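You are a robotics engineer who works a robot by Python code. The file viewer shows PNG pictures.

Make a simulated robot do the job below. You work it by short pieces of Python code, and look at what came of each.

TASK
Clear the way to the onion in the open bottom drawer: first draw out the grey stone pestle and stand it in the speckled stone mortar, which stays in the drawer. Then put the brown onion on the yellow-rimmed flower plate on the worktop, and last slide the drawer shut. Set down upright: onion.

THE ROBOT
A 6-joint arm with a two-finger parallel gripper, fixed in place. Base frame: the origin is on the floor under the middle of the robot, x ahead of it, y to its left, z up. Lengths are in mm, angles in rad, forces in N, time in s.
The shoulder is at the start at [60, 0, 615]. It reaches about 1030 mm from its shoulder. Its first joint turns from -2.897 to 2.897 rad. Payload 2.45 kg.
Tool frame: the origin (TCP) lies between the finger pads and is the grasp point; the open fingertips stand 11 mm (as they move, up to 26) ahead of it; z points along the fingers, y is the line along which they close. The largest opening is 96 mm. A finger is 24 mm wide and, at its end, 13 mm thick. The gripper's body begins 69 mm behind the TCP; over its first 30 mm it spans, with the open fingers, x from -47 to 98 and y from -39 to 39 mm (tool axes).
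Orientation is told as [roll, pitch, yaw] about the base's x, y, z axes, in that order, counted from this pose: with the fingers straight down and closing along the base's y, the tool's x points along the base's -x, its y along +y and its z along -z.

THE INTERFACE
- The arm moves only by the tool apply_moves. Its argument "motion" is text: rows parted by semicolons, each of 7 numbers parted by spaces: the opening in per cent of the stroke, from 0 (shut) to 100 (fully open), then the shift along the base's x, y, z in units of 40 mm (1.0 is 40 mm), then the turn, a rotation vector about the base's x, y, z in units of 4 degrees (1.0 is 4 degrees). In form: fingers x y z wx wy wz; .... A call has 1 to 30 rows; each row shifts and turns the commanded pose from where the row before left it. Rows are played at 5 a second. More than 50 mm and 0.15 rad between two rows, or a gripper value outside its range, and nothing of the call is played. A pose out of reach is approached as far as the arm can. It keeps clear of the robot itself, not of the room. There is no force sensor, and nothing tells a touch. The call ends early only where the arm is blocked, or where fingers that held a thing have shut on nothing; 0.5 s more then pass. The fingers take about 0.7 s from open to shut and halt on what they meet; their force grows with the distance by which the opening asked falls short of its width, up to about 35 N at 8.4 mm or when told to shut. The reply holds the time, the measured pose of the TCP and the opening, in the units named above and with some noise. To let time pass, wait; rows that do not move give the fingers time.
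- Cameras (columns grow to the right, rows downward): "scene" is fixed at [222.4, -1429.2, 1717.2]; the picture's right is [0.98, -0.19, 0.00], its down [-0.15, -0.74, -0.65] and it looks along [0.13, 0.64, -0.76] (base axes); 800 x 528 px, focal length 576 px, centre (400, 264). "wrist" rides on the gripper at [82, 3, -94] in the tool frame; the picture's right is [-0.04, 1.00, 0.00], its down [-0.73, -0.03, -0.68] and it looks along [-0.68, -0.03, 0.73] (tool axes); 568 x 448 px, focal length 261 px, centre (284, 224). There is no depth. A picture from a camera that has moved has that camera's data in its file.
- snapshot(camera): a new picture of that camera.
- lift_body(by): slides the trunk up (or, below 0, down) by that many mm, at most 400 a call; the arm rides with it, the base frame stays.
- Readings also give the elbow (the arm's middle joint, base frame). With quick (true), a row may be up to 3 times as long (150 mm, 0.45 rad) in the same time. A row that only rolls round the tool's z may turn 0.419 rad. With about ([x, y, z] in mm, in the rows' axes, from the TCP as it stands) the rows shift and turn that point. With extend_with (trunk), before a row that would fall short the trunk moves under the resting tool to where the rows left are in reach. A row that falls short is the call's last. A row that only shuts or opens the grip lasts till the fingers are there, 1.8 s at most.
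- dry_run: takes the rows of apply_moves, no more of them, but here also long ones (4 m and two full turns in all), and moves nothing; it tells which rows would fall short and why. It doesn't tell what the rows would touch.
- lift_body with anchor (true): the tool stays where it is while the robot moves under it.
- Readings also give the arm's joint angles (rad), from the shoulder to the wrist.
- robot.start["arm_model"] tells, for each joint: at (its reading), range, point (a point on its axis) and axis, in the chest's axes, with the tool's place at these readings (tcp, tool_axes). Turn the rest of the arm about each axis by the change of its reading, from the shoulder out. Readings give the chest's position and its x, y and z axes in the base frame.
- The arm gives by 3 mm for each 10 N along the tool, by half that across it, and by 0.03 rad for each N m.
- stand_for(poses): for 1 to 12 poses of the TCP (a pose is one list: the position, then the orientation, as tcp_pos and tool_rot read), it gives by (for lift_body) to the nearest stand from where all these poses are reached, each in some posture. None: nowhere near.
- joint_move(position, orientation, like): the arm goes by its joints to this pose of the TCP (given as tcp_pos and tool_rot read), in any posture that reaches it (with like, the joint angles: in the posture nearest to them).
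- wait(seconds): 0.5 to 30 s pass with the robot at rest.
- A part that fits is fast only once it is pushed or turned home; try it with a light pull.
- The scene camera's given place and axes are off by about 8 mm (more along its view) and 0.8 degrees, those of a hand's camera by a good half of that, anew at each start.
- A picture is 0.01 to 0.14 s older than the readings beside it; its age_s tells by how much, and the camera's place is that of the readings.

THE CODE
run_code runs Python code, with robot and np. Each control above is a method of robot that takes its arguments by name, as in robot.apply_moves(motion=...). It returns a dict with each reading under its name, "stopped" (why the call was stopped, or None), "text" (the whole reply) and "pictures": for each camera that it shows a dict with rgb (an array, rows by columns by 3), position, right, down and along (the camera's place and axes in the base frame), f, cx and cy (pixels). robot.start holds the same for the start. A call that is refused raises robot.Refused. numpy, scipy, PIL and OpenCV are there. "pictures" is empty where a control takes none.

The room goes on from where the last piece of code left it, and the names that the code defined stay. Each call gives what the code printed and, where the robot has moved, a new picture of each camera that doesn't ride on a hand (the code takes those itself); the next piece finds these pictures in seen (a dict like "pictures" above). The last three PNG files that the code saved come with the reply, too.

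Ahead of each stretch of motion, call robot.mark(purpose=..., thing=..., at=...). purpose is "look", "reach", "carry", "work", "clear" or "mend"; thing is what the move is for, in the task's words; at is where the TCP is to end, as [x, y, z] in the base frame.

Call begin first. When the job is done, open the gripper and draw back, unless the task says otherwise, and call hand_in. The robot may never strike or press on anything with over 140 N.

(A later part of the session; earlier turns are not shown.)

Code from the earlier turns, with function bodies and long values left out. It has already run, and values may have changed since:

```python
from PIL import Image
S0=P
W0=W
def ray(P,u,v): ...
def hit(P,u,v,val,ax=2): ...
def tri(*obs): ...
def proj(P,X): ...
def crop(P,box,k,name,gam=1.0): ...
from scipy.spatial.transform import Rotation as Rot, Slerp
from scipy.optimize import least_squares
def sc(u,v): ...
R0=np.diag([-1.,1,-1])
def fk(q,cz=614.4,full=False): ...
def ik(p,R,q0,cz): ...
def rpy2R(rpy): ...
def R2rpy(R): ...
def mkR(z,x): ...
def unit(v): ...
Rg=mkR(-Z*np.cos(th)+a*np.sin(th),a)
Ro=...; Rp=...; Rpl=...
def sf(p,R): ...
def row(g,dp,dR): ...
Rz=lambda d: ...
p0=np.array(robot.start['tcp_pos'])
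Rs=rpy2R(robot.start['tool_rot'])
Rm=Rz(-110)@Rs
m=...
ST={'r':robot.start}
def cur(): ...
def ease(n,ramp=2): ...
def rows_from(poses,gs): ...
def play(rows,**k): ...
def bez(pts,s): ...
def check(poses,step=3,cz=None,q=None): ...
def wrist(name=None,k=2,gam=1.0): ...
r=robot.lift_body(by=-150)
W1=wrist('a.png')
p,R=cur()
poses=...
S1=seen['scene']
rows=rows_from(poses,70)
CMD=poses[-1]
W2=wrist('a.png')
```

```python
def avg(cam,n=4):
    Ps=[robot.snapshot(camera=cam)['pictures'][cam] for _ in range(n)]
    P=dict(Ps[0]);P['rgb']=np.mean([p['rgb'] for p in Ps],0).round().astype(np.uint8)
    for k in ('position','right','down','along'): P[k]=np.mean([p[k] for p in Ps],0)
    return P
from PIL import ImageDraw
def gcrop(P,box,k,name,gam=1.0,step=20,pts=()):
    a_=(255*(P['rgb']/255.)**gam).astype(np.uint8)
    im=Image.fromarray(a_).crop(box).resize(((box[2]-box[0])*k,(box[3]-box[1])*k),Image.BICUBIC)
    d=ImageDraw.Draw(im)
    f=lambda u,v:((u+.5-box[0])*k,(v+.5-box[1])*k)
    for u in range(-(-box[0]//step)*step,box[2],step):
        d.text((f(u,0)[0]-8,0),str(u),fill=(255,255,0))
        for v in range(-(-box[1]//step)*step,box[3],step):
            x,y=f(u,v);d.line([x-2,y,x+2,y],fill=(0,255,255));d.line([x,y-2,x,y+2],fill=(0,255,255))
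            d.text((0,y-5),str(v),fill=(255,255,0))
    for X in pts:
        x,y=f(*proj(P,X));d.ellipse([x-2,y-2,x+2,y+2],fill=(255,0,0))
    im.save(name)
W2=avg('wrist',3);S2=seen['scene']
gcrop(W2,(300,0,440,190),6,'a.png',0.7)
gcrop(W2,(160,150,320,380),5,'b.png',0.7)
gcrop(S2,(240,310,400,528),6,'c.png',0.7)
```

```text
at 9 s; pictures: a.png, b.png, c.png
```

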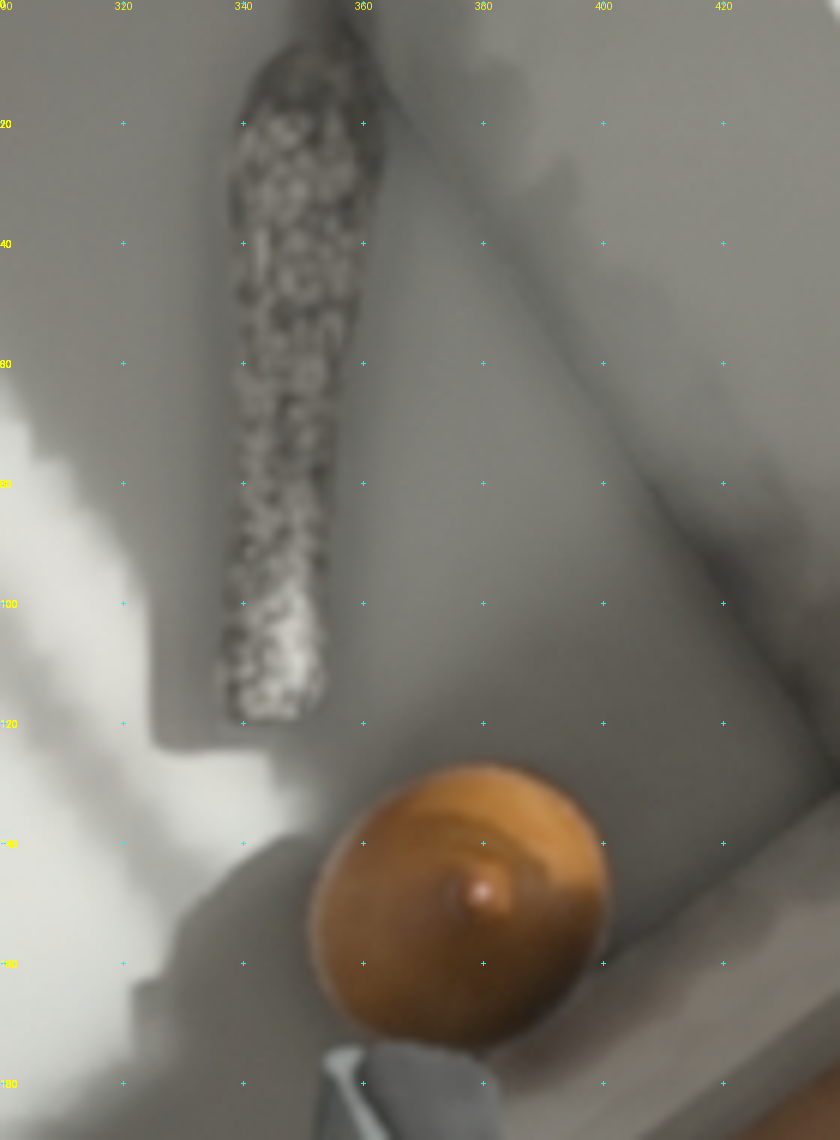

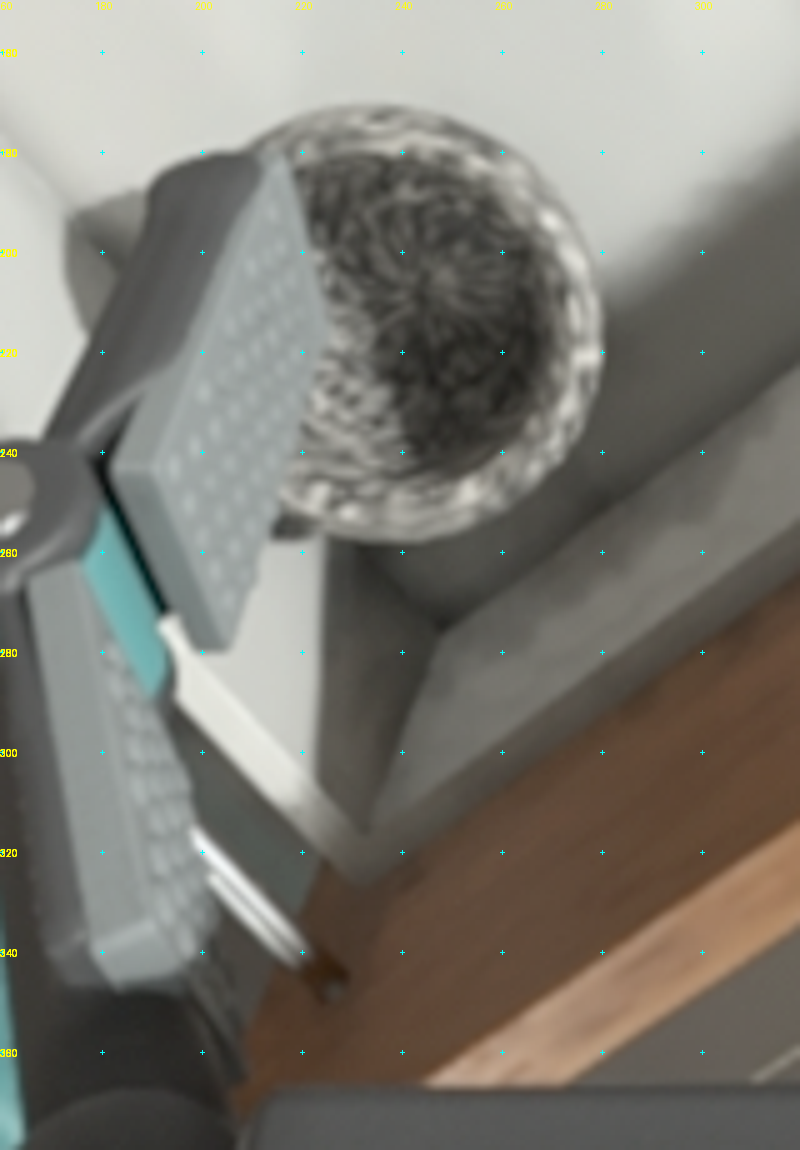

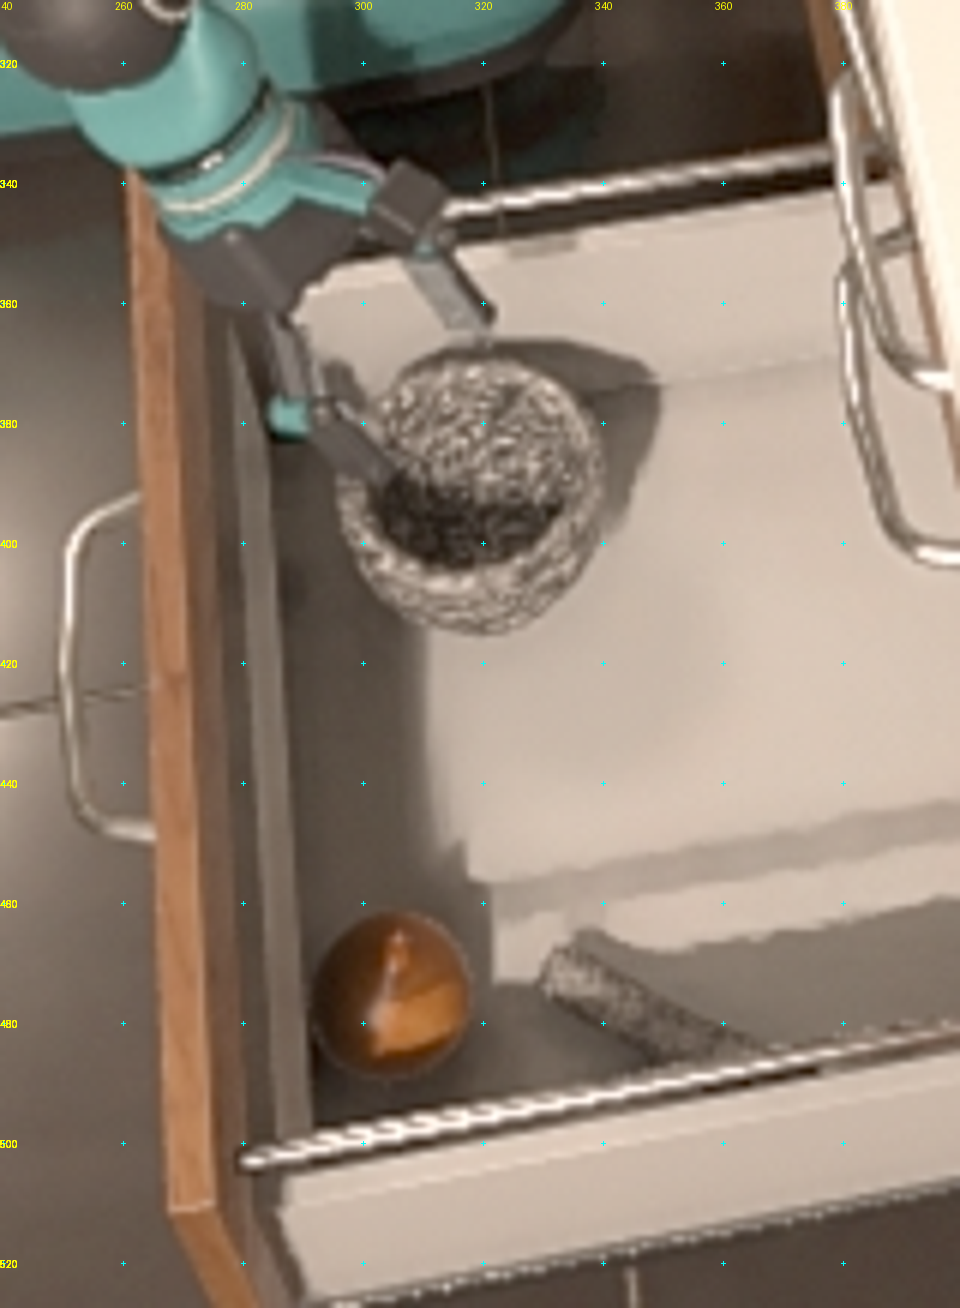

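```python
def corr(P,c):
    B=np.c_[P['right'],P['down'],P['along']]
    U,_,Vt=np.linalg.svd(B);B=U@Vt
    B2=B@Rot.from_rotvec(np.radians(c[3:6])).as_matrix()
    Q=dict(P);Q['position']=P['position']+B@c[:3];Q['right'],Q['down'],Q['along']=B2.T
    return Q
V={'S':S0,'W0':W0,'W1':W1,'W2':W2}
OB={'otip':{'S':(305.8,465.3),'W2':(380,147.7)},
'ocen':{'S':(304.6,475.3),'W2':(376,150.8)},
'pend':{'S':(331.5,469.5),'W2':(344.5,119)},
'mrim':{'S':(317.8,388),'W2':(236.3,214.5)},
'railn':{'S':(280,503),'W2':(555,109)},
'railf':{'S':(273.5,350.7),'W2':(226.5,347)},
'flower':{'S':(455,225),'W1':(76.5,368)},
'lid':{'S':(490.3,121.5),'W0':(316.3,326.5)},
'sponge':{'S':(456.5,139.5),'W0':(281.7,306)},
'spoon':{'S':(528.5,277.3),'W0':(73,308.7)},
'h3n':{'S':(403,403),'W0':(91,114),'W1':(51,141)},
'h3f':{'W0':(153.5,111),'W1':(127.5,137)},
'h2f':{'W0':(129,135.5),'W1':(90,174)},
'seam':{'S':(363,196),'W0':(168,181)},
'phead':{'W0':(93.5,52.5),'W1':(63,63),'W2':(353,5)},
}
FIX=[]
def BA():
    global C,X,CS,CW
    names=list(OB)
    x0=np.r_[np.zeros(12),np.concatenate([tri(*[(V[k],*uv) for k,uv in OB[n].items()])[0] for n in names])]
    def cams(x): return {k:corr(P,x[:6] if k[0]=='S' else x[6:12]) for k,P in V.items()}
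    def f(x):
        C=cams(x);r=[x[:6]/[5,5,8,.5,.5,.5],x[6:12]/[3,3,4,.3,.3,.3]]
        for i,n in enumerate(names):
            for k,uv in OB[n].items(): r.append((proj(C[k],x[12+3*i:15+3*i])-uv)/0.8)
        for k,Xp,uv,sg in FIX: r.append((proj(C[k],Xp)-uv)/sg)
        return np.concatenate(r)
    s=least_squares(f,x0,loss='soft_l1',f_scale=2)
    C=cams(s.x);CS=s.x[:6];CW=s.x[6:12];X={n:s.x[12+3*i:15+3*i] for i,n in enumerate(names)}
    print('scene',CS,'wrist',CW)
    for n in names: print(n,X[n].round(1),[np.round(proj(C[k],X[n])-uv,1).tolist() for k,uv in OB[n].items()])
BA()
p,R=cur()
tp=[p+R@[x,y,z] for x in (-12,12) for y in (-33.3,33.3) for z in (18,)]+[p]
gcrop(corr(S2,CS),(260,320,340,400),12,'a.png',0.7,10,tp)
gcrop(C['W2'],(160,160,420,300),5,'b.png',0.8,20,tp)
p1=np.array([234.9,-284,859.7])
gcrop(corr(S1,CS),(280,100,350,180),12,'c.png',0.7,10,[p1+R0@[x,y,11] for x in (-12,12) for y in (-48,48)]+[p1])
```

```text
scene [ 0.764 -2.562  0.863  0.445  0.217 -0.551] wrist [-1.491 -0.875 -0.181  0.045 -0.365  0.08 ]
otip [ 104.4 -787.2  209.9] [[-0.0, -0.0], [-0.0, -0.0]]
ocen [  96.4 -793.9  161.1] [[0.5, 0.0], [0.1, 0.2]]
pend [ 166.6 -786.4  149.4] [[-0.6, 0.1], [-0.2, -0.2]]
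mrim [ 159.1 -573.7  228.2] [[0.2, -0.1], [0.1, 0.1]]
railn [  43.7 -909.7  310.5] [[-0.5, -0.1], [-0.1, -0.2]]
railf [  51.5 -492.1  331.2] [[-0.0, -0.1], [0.0, -0.0]]
flower [ 516.1 -575.7  829.6] [[-0.1, 0.2], [0.1, 0.1]]
lid [ 695.1 -239.4  843. ] [[-0.1, 0.4], [0.2, 0.3]]
sponge [ 587.2 -308.4  853.6] [[0.2, -0.4], [-0.2, -0.3]]
spoon [ 627.3 -743.4  826.9] [[0.3, -0.3], [-0.2, -0.4]]
h3n [ 369.9 -774.7  443.2] [[1.1, -0.4], [0.1, -0.4], [-0.3, -0.4]]
h3f [ 380.2 -630.5  416.4] [[0.2, 0.3], [-0.2, -0.2]]
h2f [ 376.3 -624.   570.6] [[0.2, 0.2], [-0.1, -0.1]]
seam [ 331.9 -440.1  822.4] [[-0.7, 0.5], [0.1, 0.4]]
phead [ 287.8 -895.   133.3] [[-0.2, -0.1], [-0.0, 0.4], [0.0, 0.2]]
at 9 s; pictures: a.png, b.png, c.png
```

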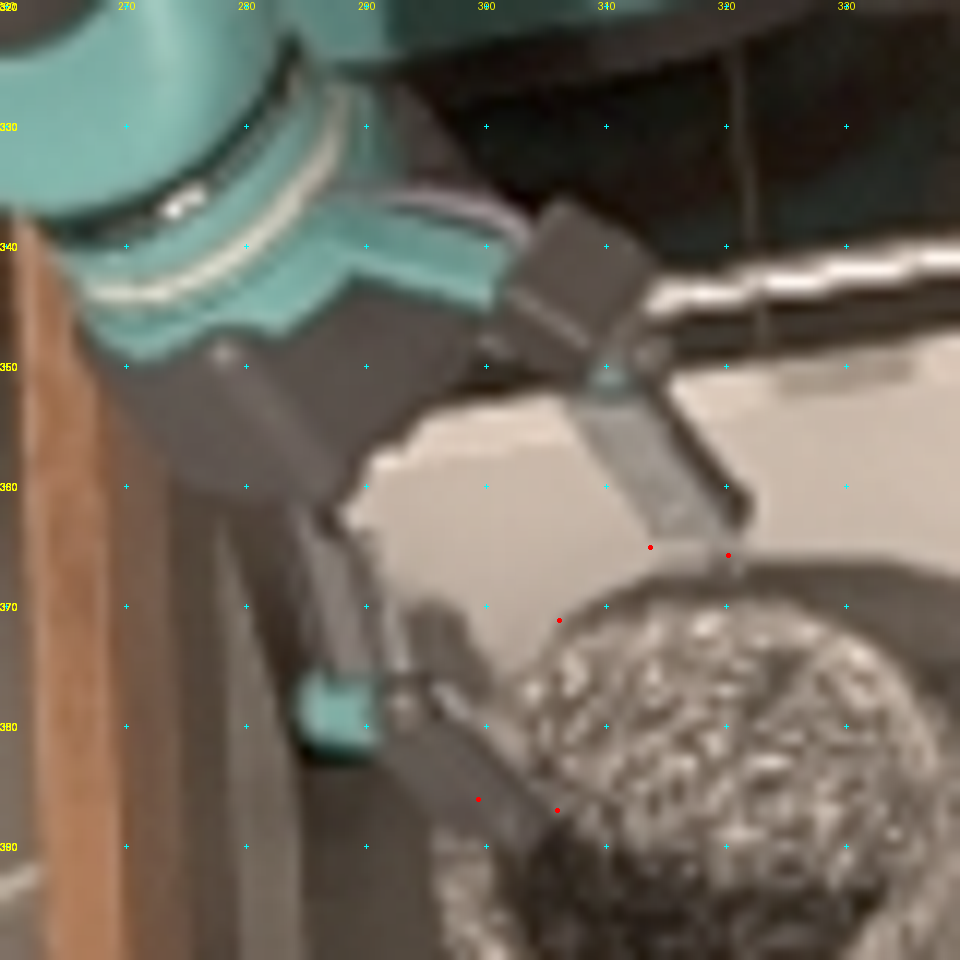

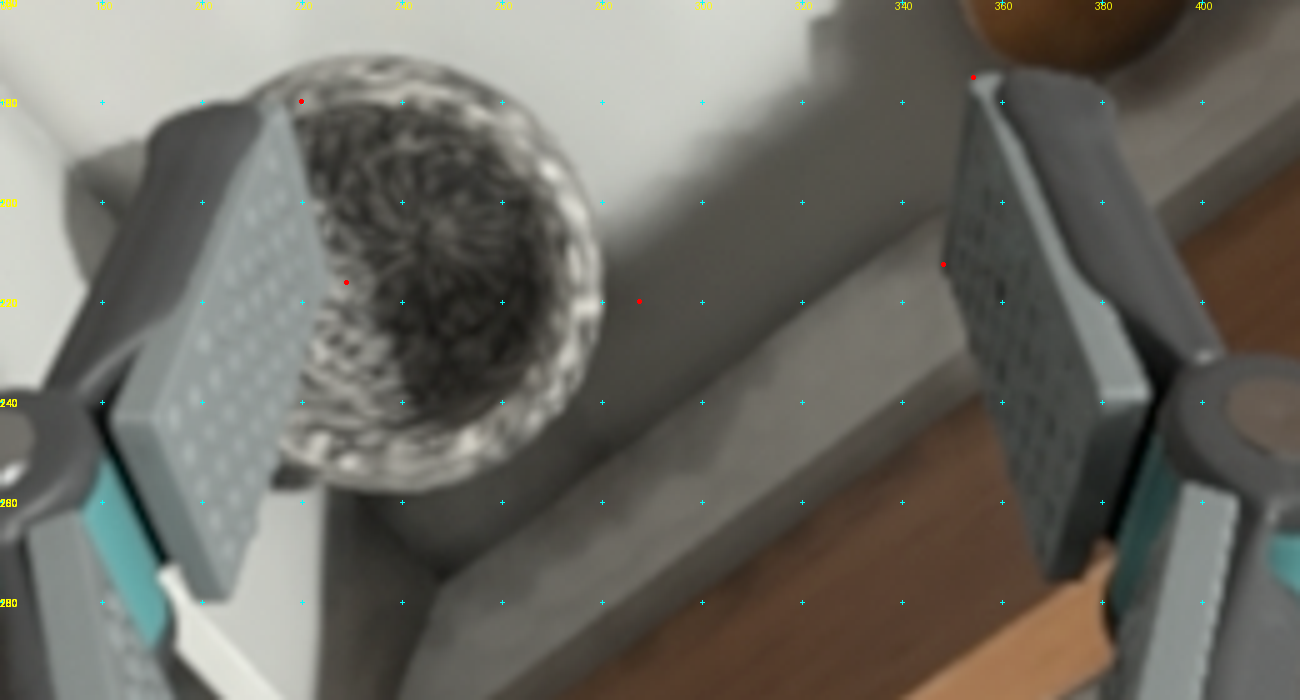

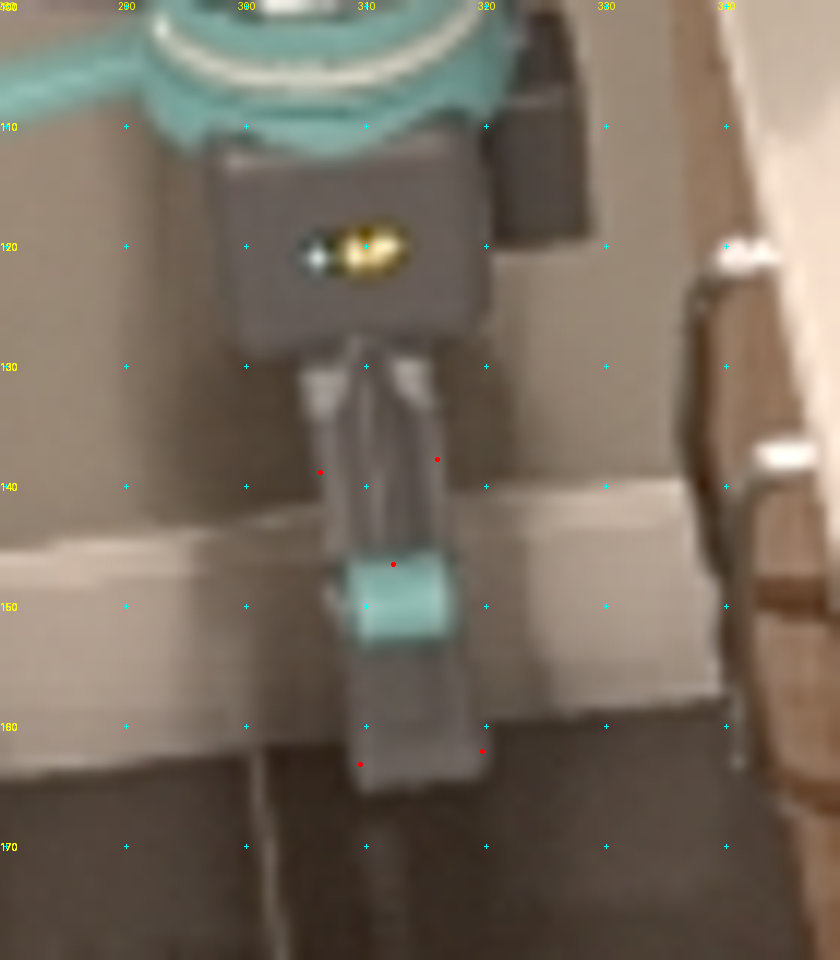

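```python
p2,R2=cur()
FIX=[('W2',p2+R2@[12,-33.3,18],(215.5,180.5),np.array([1,3])),('W2',p2+R2@[-12,-33.3,18],(226,216),np.array([1,3])),
     ('W2',p2+R2@[12,33.3,18],(353.5,175.5),np.array([1,3])),('W2',p2+R2@[-12,33.3,18],(347.5,213),np.array([1,3])),
     ('S',p2+R2@[0,-33.3,18],(316.5,364.5),1.0),('S',p1+R0@[0,-55,11],(314.5,164.3),1.0)]
EQ=[('railn','railf',2,1.),('h3n','h3f',2,1.),('railn','railf',0,4.),('h3n','h3f',0,2.),('h2f','h3f',0,1.),('otip','ocen',0,4.)]
def BA():
    global C,X,CS,CW
    names=list(OB)
    x0=np.r_[np.zeros(12),np.concatenate([tri(*[(V[k],*uv) for k,uv in OB[n].items()])[0] for n in names])]
    def cams(x): return {k:corr(P,x[:6] if k[0]=='S' else x[6:12]) for k,P in V.items()}
    def f(x):
        C=cams(x);r=[x[:6]/[5,5,8,.5,.5,.5],x[6:12]/[3,3,4,.3,.3,.3]]
        for i,n in enumerate(names):
            for k,uv in OB[n].items(): r.append((proj(C[k],x[12+3*i:15+3*i])-uv)/(0.6 if k[0]=='S' else 1.0))
        for k,Xp,uv,sg in FIX: r.append((proj(C[k],Xp)-uv)/sg)
        for n1,n2,ax,sg in EQ: r.append([(x[12+3*names.index(n1)+ax]-x[12+3*names.index(n2)+ax])/sg])
        return np.concatenate(r)
    s=least_squares(f,x0,loss='soft_l1',f_scale=2)
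    C=cams(s.x);CS=s.x[:6];CW=s.x[6:12];X={n:s.x[12+3*i:15+3*i] for i,n in enumerate(names)}
    print('scene',CS,'wrist',CW)
    for n in names: print(n,X[n].round(1),[np.round(proj(C[k],X[n])-uv,1).tolist() for k,uv in OB[n].items()])
BA()
d=X['phead']-X['pend'];print(d,np.linalg.norm(d),np.degrees(np.arctan2(d[1],d[0])))
for z in (120,130,140): print(z,[hit(C['W2'],u,v,z).round() for u,v in [(103,111),(248,275),(440,130)]],hit(C['S'],360,372,z).round())
def path(pts,Rend,n,Rstart=None,rs=lambda s:s,ramp=2):
    p,R=CMD
    sl=Slerp([0,1],Rot.from_matrix([R,Rend]))
    ss=np.linspace(0,1,200);B=np.array([bez([p]+list(pts),s) for s in ss])
    L=np.r_[0,np.cumsum(np.linalg.norm(np.diff(B,axis=0),axis=1))]+1e-6*ss
    return [(p,R)]+[(bez([p]+list(pts),np.interp(s*L[-1],L,ss)),sl(float(np.clip(rs(s),0,1))).as_matrix()) for s in ease(n,ramp)[1:]]
def go(poses,g,**k):
    global CMD
    r=play(rows_from(poses,g),**k);CMD=poses[-1]
    print('cmd',CMD[0].round(1),R2rpy(CMD[1]))
    return r
yaw=np.arctan2(d[1],d[0])
Rg=rpy2R([0,np.radians(30),yaw+np.pi])
poses=path([[180,-770,370],[190,-797,255]],Rg,9)
check(poses)
go(poses,60)
W3=avg('wrist',3);V['W3']=W3
gcrop(corr(W3,CW),(0,0,568,448),2,'a.png',0.7,40,[X[n] for n in ('otip','ocen','pend','phead','mrim')])
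```

```text
scene [ 2.923 -2.279  0.431  0.395  0.127 -0.537] wrist [-0.328 -1.413  2.684  0.117 -0.402  0.186]
otip [ 103.3 -788.1  206.9] [[-0.1, 0.1], [0.2, 0.3]]
ocen [  95.8 -794.7  158.6] [[0.6, -0.1], [0.2, 0.3]]
pend [ 166.4 -787.3  146.9] [[-0.3, 0.1], [-0.4, -0.4]]
mrim [ 158.5 -575.5  227.9] [[0.3, -0.1], [0.3, 0.3]]
railn [  43.1 -910.3  307.9] [[-0.3, -0.2], [-0.0, -0.5]]
railf [  44.2 -478.7  308.2] [[-1.2, 0.1], [-0.7, -0.8]]
flower [ 516.9 -574.7  826.6] [[-0.1, 0.2], [0.1, 0.3]]
lid [ 695.6 -238.9  841. ] [[-0.1, 0.3], [0.3, 0.6]]
sponge [ 587.4 -308.   850.8] [[0.1, -0.2], [-0.3, -0.5]]
spoon [ 628.  -743.   823.5] [[0.1, -0.1], [-0.1, -0.3]]
h3n [ 369.7 -774.4  438.6] [[1.0, -0.3], [0.0, -0.6], [-0.3, -0.8]]
h3f [ 370.7 -614.4  438.6] [[0.9, -0.3], [-0.7, 0.2]]
h2f [ 370.8 -614.1  578.7] [[0.7, -0.4], [-0.6, 0.1]]
seam [ 332.9 -438.9  820. ] [[-0.3, 0.2], [0.2, 0.6]]
phead [ 289.4 -900.7  121.1] [[-0.5, 0.3], [-0.0, 0.7], [0.1, 0.5]]
[ 123.016 -113.378  -25.745] 169.26418206239327 -42.66513057509277
120 [array([ 436., -486.,  120.]), array([  55., -484.,  120.]), array([  51., -907.,  120.])] [ 289. -482.  120.]
130 [array([ 430., -490.,  130.]), array([  57., -488.,  130.]), array([  53., -902.,  130.])] [ 289. -488.  130.]
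140 [array([ 424., -494.,  140.]), array([  59., -492.,  140.]), array([  56., -897.,  140.])] [ 288. -493.  140.]
0 tcp [ 145. -660.  470.] q [1.58 0.51 0.   1.56 0.58 0.83 1.87] e 0.0 elb [  58. -364.  786.] wr [  56. -594.  662.] cam [ 162. -677.  592.]
3 tcp [ 161. -711.  418.] q [1.55 0.67 0.   1.42 0.58 0.78 1.9 ] e 0.0 elb [  69. -416.  740.] wr [  75. -642.  609.] cam [ 178. -728.  540.]
6 tcp [ 181. -772.  325.] q [1.52 0.91 0.   1.22 0.58 0.71 1.95] e 0.0 elb [  86. -479.  656.] wr [  98. -699.  517.] cam [ 197. -790.  448.]
9 tcp [ 190. -797.  255.] q [1.5  1.07 0.   1.1  0.59 0.66 1.97] e 0.0 elb [  94. -507.  594.] wr [ 109. -722.  447.] cam [ 206. -815.  377.]
clock: 11.0
tcp_pos: [189.3, -795.6, 252.4]
tool_rot: [0.007, 0.524, 2.402]
finger_gap: 58.0
joint angles: [1.503, 1.066, 0.0, 1.11, 0.595, 0.656, 1.958]
elbow: [87.5, -384.7, 631.6]
joints allow a turn about the tool's z of: [1.047, -4.887]
trunk travel left (down, up): [0.0, 150.0]
chest position: [0.4, -0.1, 465.2]
chest axes: [[1.0, 0.0, 0.0], [0.0, 1.0, 0.0003], [0.0, -0.0003, 1.0]]
cmd [ 190. -797.  255.] [-0.     0.524  2.397]
at 11 s; pictures: scene, a.png
```

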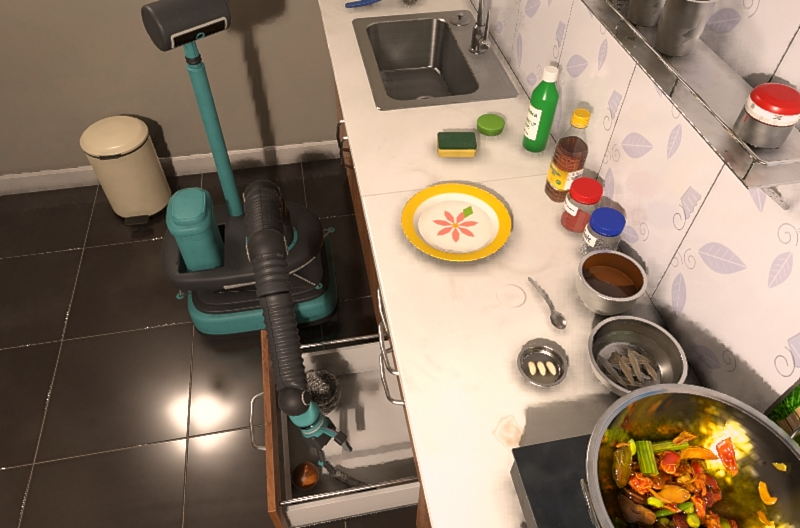

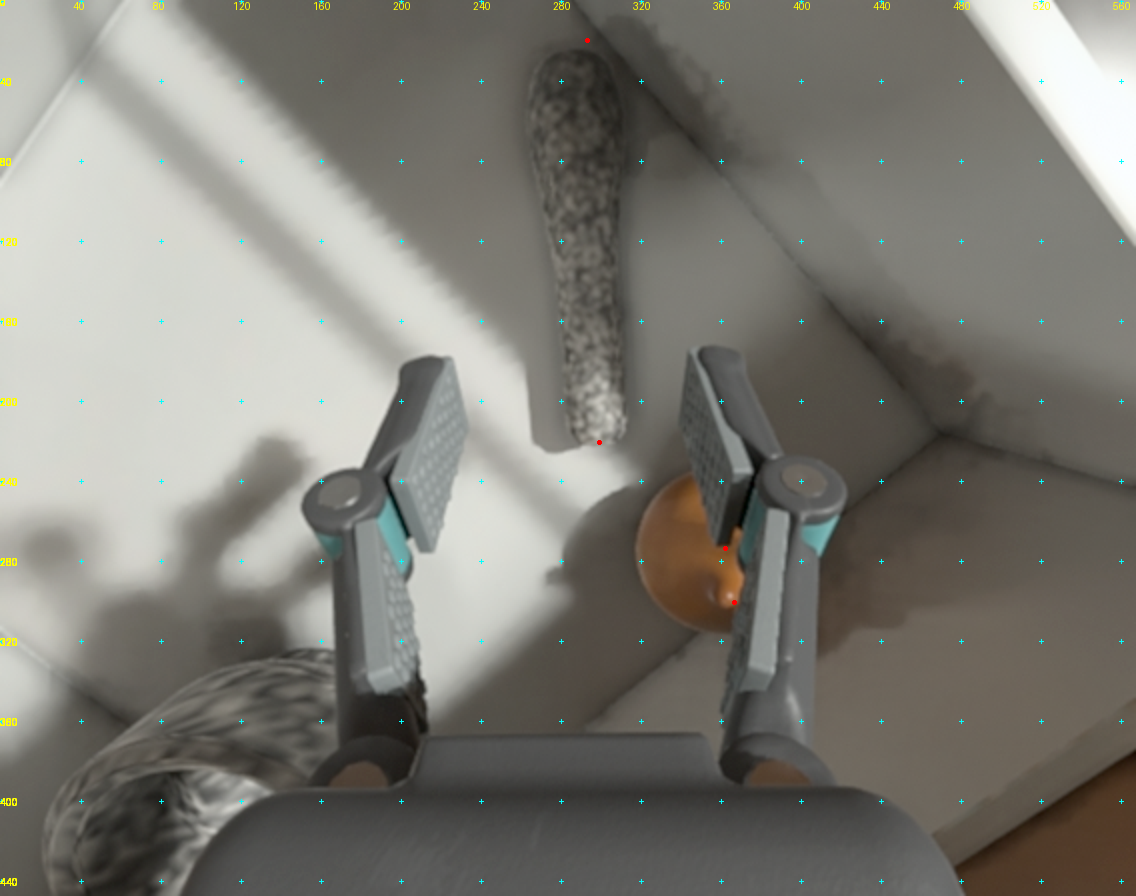

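```python
S3=seen['scene']
gcrop(W3,(230,160,400,330),6,'a.png',0.7,10)
gcrop(W2,(300,90,410,190),10,'b.png',0.7,10)
gcrop(W3,(230,10,350,240),5,'c.png',0.6,10)
```

```text
at 11 s; pictures: a.png, b.png, c.png
```

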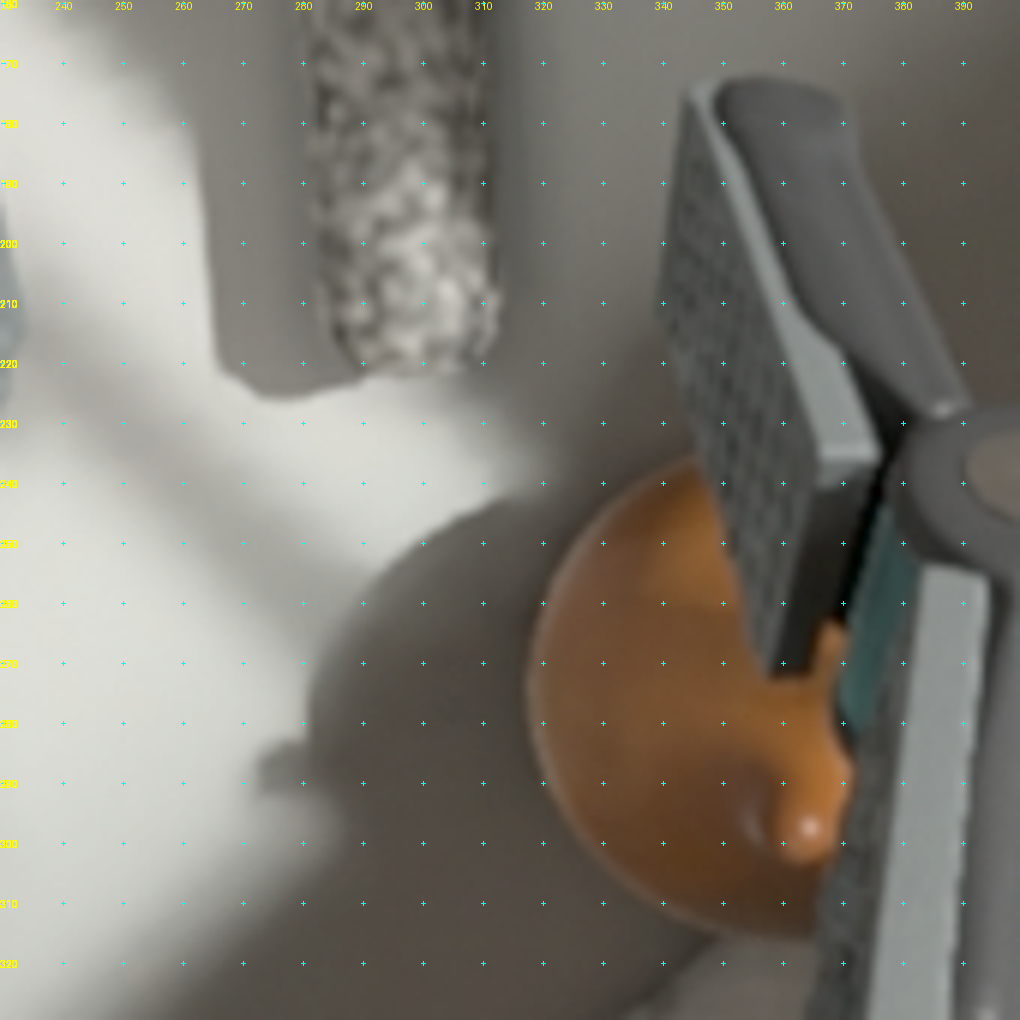

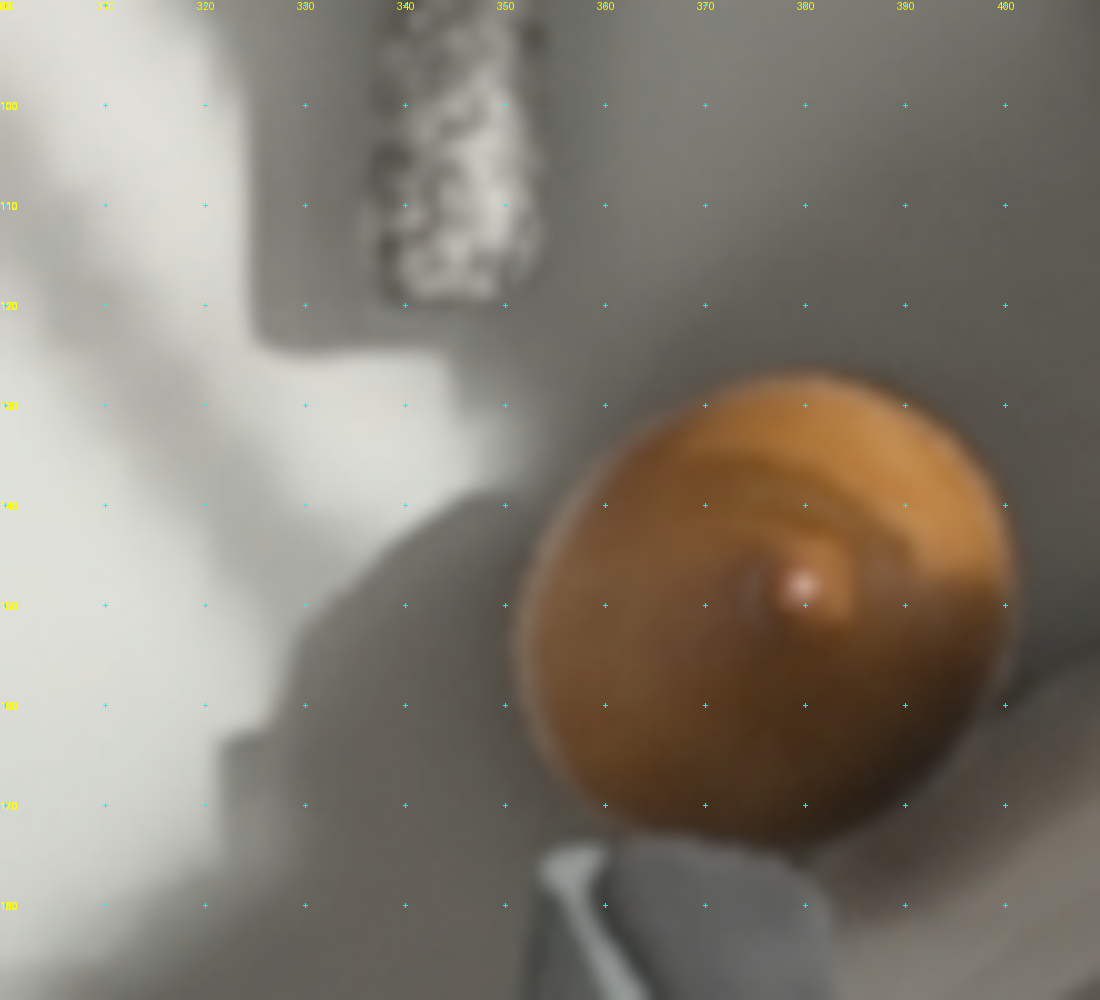

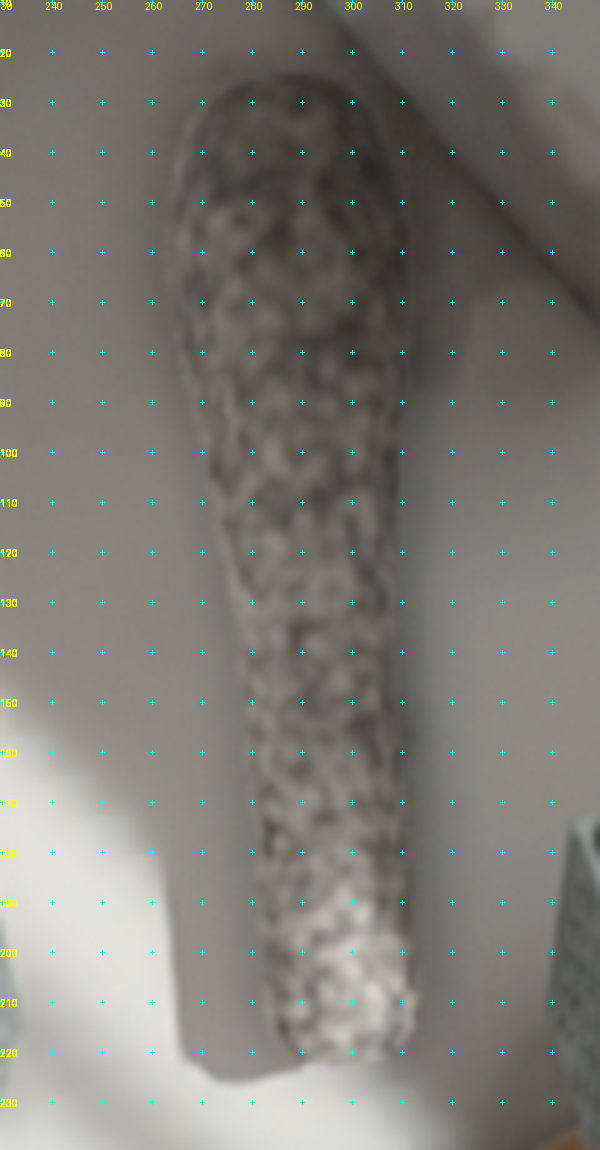

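```python
OB['otip']['W3']=(364.3,297.7);OB['otip']['W2']=(379.8,148)
OB['pend']['W3']=(298.5,222);OB['pend']['W2']=(344.5,119.7)
OB['phead']={'W2':(353,6.5),'W3':(286,24.5),'W1':(63,63),'W0':(93.5,52.5)}
OB['fcorner']={'W2':(440,130),'W3':(471,216)}
OB['pshad']={'W2':(325,123.5),'W3':(267,222.5),'S':(336,464)}
OB['oshad']={'W2':(321.5,165.5),'W3':(272.5,288),'S':(316,450)}
EQ+= [('fcorner','pshad',2,2.),('fcorner','oshad',2,2.),('pend','phead',2,6.)]
BA()
for z in (138,143,148):
    e=hit(C['W3'],298.5,222,z);h=hit(C['W3'],286,24.5,z+5)
    print(z,e,h,np.linalg.norm(h-e),np.degrees(np.arctan2(*(h-e)[1::-1])),[round(float(np.linalg.norm(hit(C['W3'],u1,v,z)-hit(C['W3'],u2,v,z))),1) for u1,u2,v in [(282.5,312.5,208),(280.5,310.5,175),(278,309,140),(271,309,100),(263,311.5,62)]])
def circ(c,r,n=24): return [np.array(c)+[r*np.cos(t),r*np.sin(t),0] for t in np.linspace(0,2*np.pi,n,endpoint=False)]
M=X['mrim']
gcrop(C['W2'],(160,150,320,300),6,'a.png',0.7,20,circ(M,60)+circ(M,47)+[M-[0,0,k] for k in (0,60,70,80)])
gcrop(C['S'],(280,350,360,430),12,'b.png',0.7,20,circ(M,60)+circ(M,47))
gcrop(C['W3'],(0,300,200,448),5,'c.png',0.7,20,circ(M,60)+circ(M,47))
```

```text
scene [ 2.131 -1.797  3.044  0.418  0.147 -0.645] wrist [ 0.144 -1.225  2.605  0.218 -0.575  0.061]
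otip [ 104.5 -788.   204. ] [[0.1, 0.7], [-0.2, 0.0], [-0.0, 0.5]]
ocen [  97.1 -794.3  158.8] [[0.6, -0.1], [0.2, 0.3]]
pend [ 166.7 -786.1  147.3] [[-0.7, -0.1], [-0.4, -0.3], [-0.0, -0.4]]
mrim [ 159.3 -575.   227.5] [[0.3, -0.1], [0.3, 0.3]]
railn [  44.4 -909.7  308. ] [[-0.4, -0.3], [-0.0, -0.5]]
railf [  44.7 -478.8  308.2] [[-1.4, 0.1], [-0.8, -1.0]]
flower [ 516.1 -574.8  827.2] [[-0.0, 0.1], [0.1, 0.1]]
lid [ 693.9 -239.4  841.2] [[-0.1, 0.4], [0.5, 0.9]]
sponge [ 586.  -308.4  851. ] [[0.1, -0.2], [-0.2, -0.4]]
spoon [ 626.8 -743.2  824.8] [[0.1, -0.1], [-0.1, -0.3]]
h3n [ 368.7 -775.2  441.3] [[0.5, -0.1], [0.3, -0.4], [-0.3, -0.5]]
h3f [ 369.2 -615.3  441.2] [[1.1, -0.2], [-0.8, 0.3]]
h2f [ 369.4 -614.5  580.6] [[1.0, -0.4], [-0.7, 0.1]]
seam [ 332.4 -439.6  820.2] [[-0.3, 0.2], [0.2, 0.5]]
phead [ 282.9 -885.8  147.6] [[-0.6, 0.3], [0.2, -0.1], [-0.5, 0.4], [0.1, -0.2]]
fcorner [  53.6 -902.9  127.4] [[0.5, 0.1], [-0.3, -0.1]]
pshad [ 182.9 -762.2  126.8] [[-0.8, -0.3], [1.5, -0.1], [0.2, -1.1]]
oshad [ 131.6 -716.2  127.7] [[-0.6, 0.2], [0.2, 0.4], [0.4, 0.5]]
138 [ 164.813 -784.643  138.   ] [ 284.503 -887.043  143.   ] 157.59587532966125 -40.548422037850045 [27.3, 26.6, 26.7, 31.7, 39.4]
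143 [ 165.685 -785.29   143.   ] [ 282.797 -885.483  148.   ] 154.20406230808206 -40.54781507056963 [26.7, 26.0, 26.1, 31.1, 38.5]
148 [ 166.557 -785.937  148.   ] [ 281.092 -883.922  153.   ] 150.81232785950343 -40.54718077247006 [26.1, 25.4, 25.6, 30.4, 37.7]
at 11 s; pictures: a.png, b.png, c.png
```

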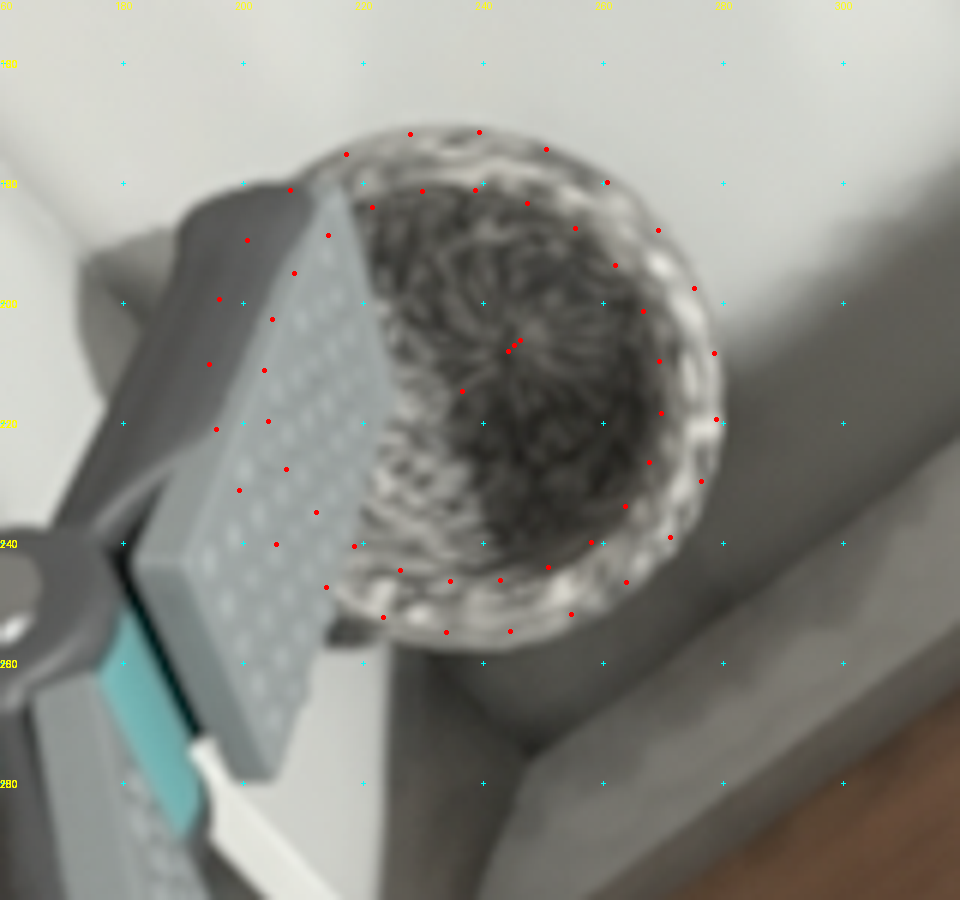

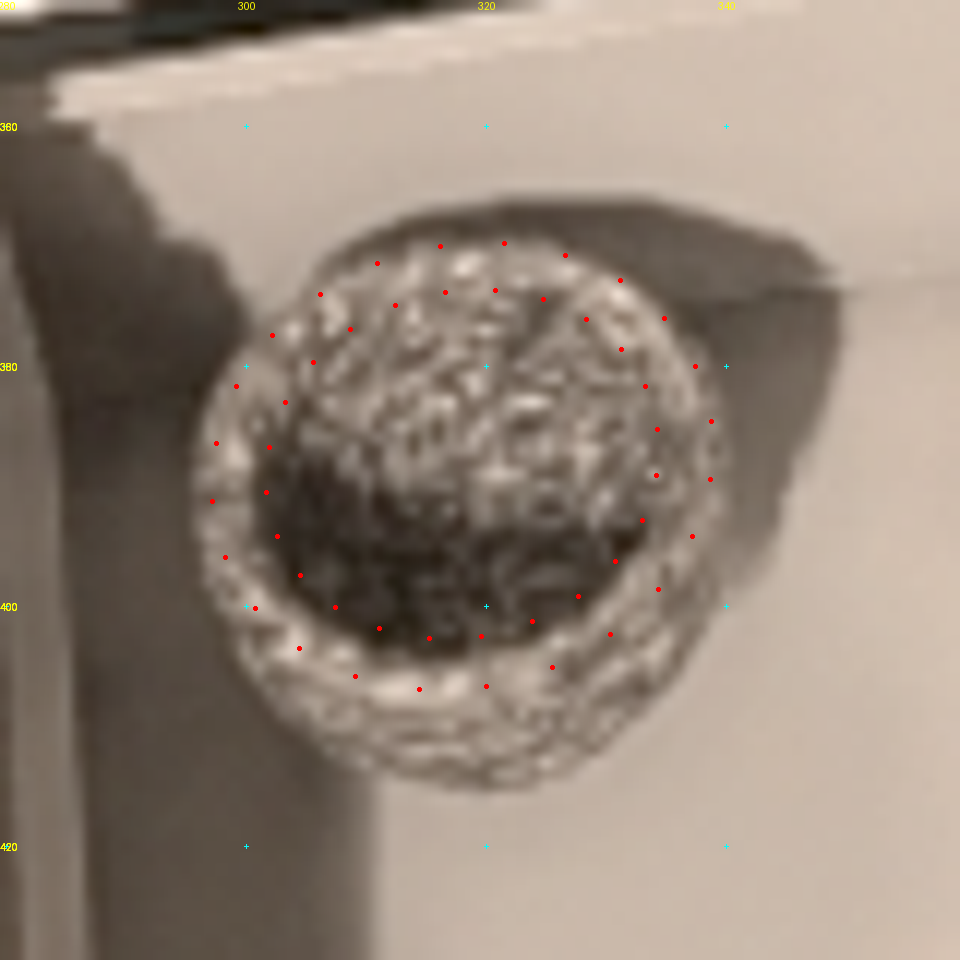

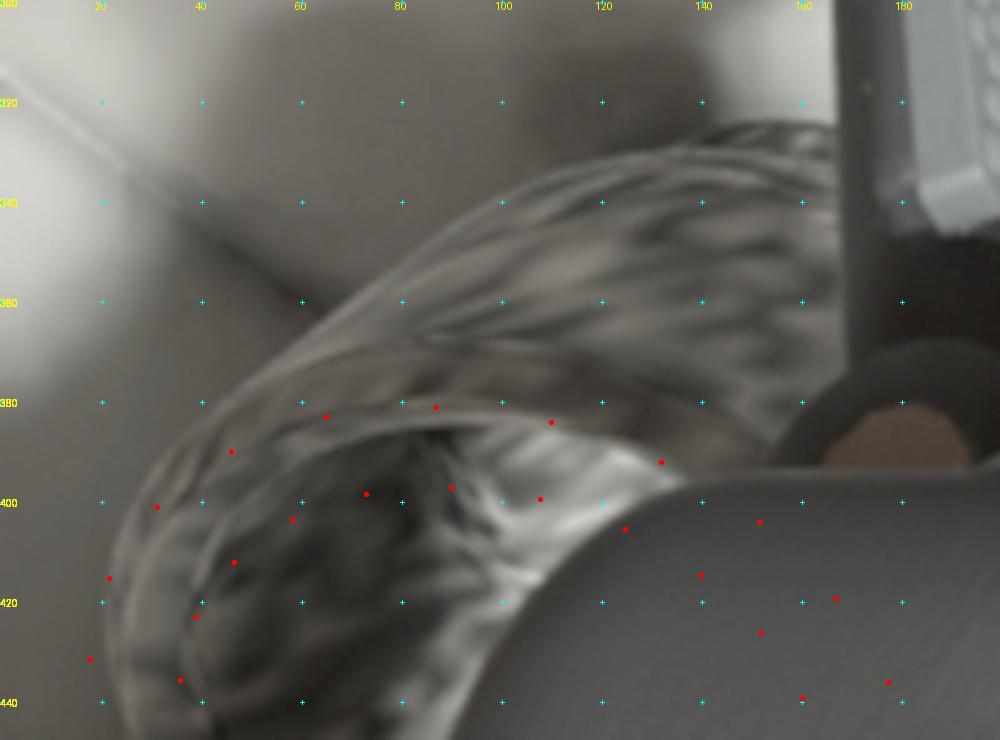

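```python
RIM={'W3':[(37,425),(42,408),(50,398),(60,391),(75,386),(90,384),(110,386),(125,391),(135,396),(40,442)],
'W2':[(225,182),(235,180.5),(245,182),(255,187),(263,195),(268,205),(271,217),(268,230),(260,240),(250,245),(240,247)],
'S':[(300.5,390),(303,398),(308,402),(315,404.5),(322,403.5),(328,400),(333,394)]}
def fitrim():
    f=lambda x:[np.linalg.norm(hit(C[k],u,v,x[2])[:2]-x[:2])-x[3] for k in RIM for u,v in RIM[k]]
    s=least_squares(f,[159,-575,222,48]);print('rim',s.x,np.abs(s.fun).max());return s.x
MR=fitrim()
for z in (140,150,160): print(hit(C['W2'],247,204.5,z))
yaw=np.radians(-40.55);a=np.array([np.cos(yaw),np.sin(yaw),0])
Rg=rpy2R([0,np.radians(30),yaw+np.pi])
pend=np.array([165.7,-785.3,142.]);phead=np.array([282.8,-885.5,148])
G=pend+42*unit(phead-pend);pg=G-17*Rg[:,2];pg[2]=159.5
print(pg)
CMD=cur()
robot.mark(purpose='reach',thing='grey stone pestle',at=pg.tolist())
go(path([pg+[0,0,40],pg],Rg,6),60)
W4=avg('wrist',2)
gcrop(corr(W4,CW),(0,0,568,448),2,'a.png',0.7,40,[pend,G,phead,X['otip']])
```

```text
rim [ 159.76  -570.202  218.054   50.814] 3.1495260278319748
[ 160.73  -576.128  140.   ]
[ 160.77  -578.405  150.   ]
[ 160.81  -580.683  160.   ]
[ 191.129 -807.06   159.5  ]
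clock: 12.7
tcp_pos: [191.2, -807.4, 160.0]
tool_rot: [-0.007, 0.522, 2.426]
finger_gap: 58.0
joint angles: [1.508, 1.258, 0.0, 0.963, 0.644, 0.644, 1.878]
elbow: [87.4, -407.0, 553.2]
joints allow a turn about the tool's z of: [1.047, -4.887]
trunk travel left (down, up): [0.0, 150.0]
chest position: [0.4, -0.1, 465.2]
chest axes: [[1.0, 0.0, 0.0], [0.0, 1.0, 0.0003], [0.0, -0.0003, 1.0]]
cmd [ 191.1 -807.1  159.5] [0.    0.524 2.434]
at 13 s; pictures: scene, a.png
```

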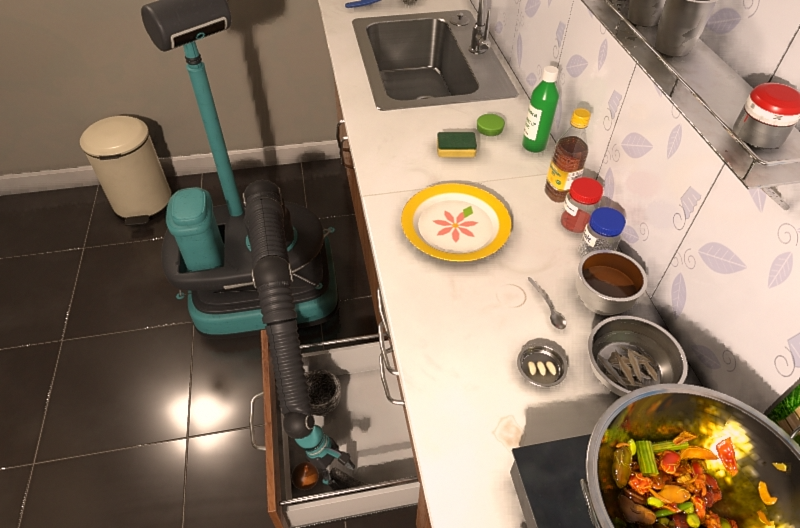

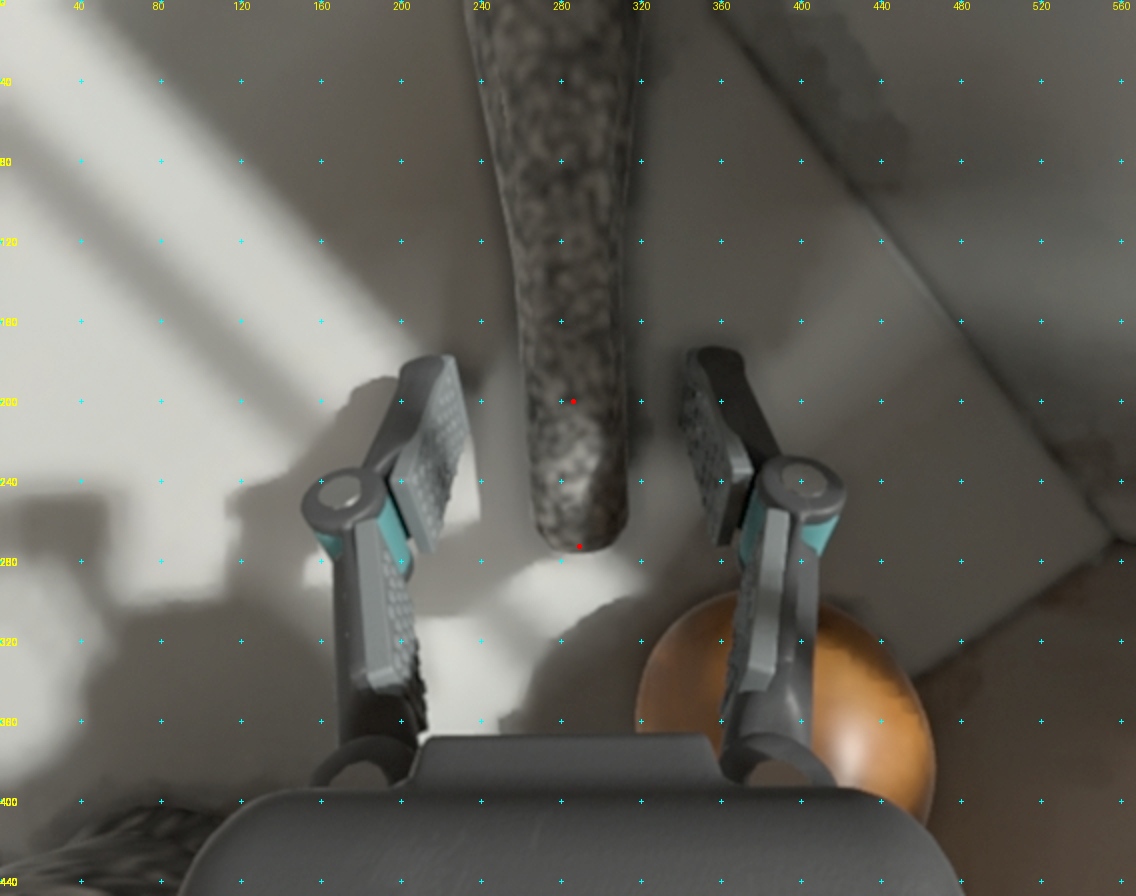

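```python
V['W4']=W4
C4=corr(W4,CW)
print(tri((C4,557,267),(C['W3'],471,216),(C['W2'],440,130)))
print([round(float(np.linalg.norm(hit(C4,u1,v,143)-hit(C4,u2,v,143))),1) for u1,u2,v in [(265,313.5,240),(260,311,180)]])
r=play([row(0,[0,0,0],np.eye(3))])
W5=avg('wrist',2)
gcrop(corr(W5,CW),(0,0,568,448),2,'a.png',0.7,40,[pend,G,phead])
```

```text
(array([  53.7, -903.5,  126.2]), [0.8, 0.9, 0.6])
[26.7, 26.7]
clock: 14.0
tcp_pos: [191.2, -807.3, 160.1]
tool_rot: [-0.009, 0.521, 2.426]
finger_gap: 26.6
joint angles: [1.508, 1.26, 0.0, 0.962, 0.641, 0.646, 1.881]
elbow: [87.4, -407.0, 553.2]
joints allow a turn about the tool's z of: [1.047, -4.887]
trunk travel left (down, up): [0.0, 150.0]
chest position: [0.4, -0.1, 465.1]
chest axes: [[1.0, 0.0, 0.0], [0.0, 1.0, 0.0004], [0.0, -0.0004, 1.0]]
at 14 s; pictures: scene, a.png
```

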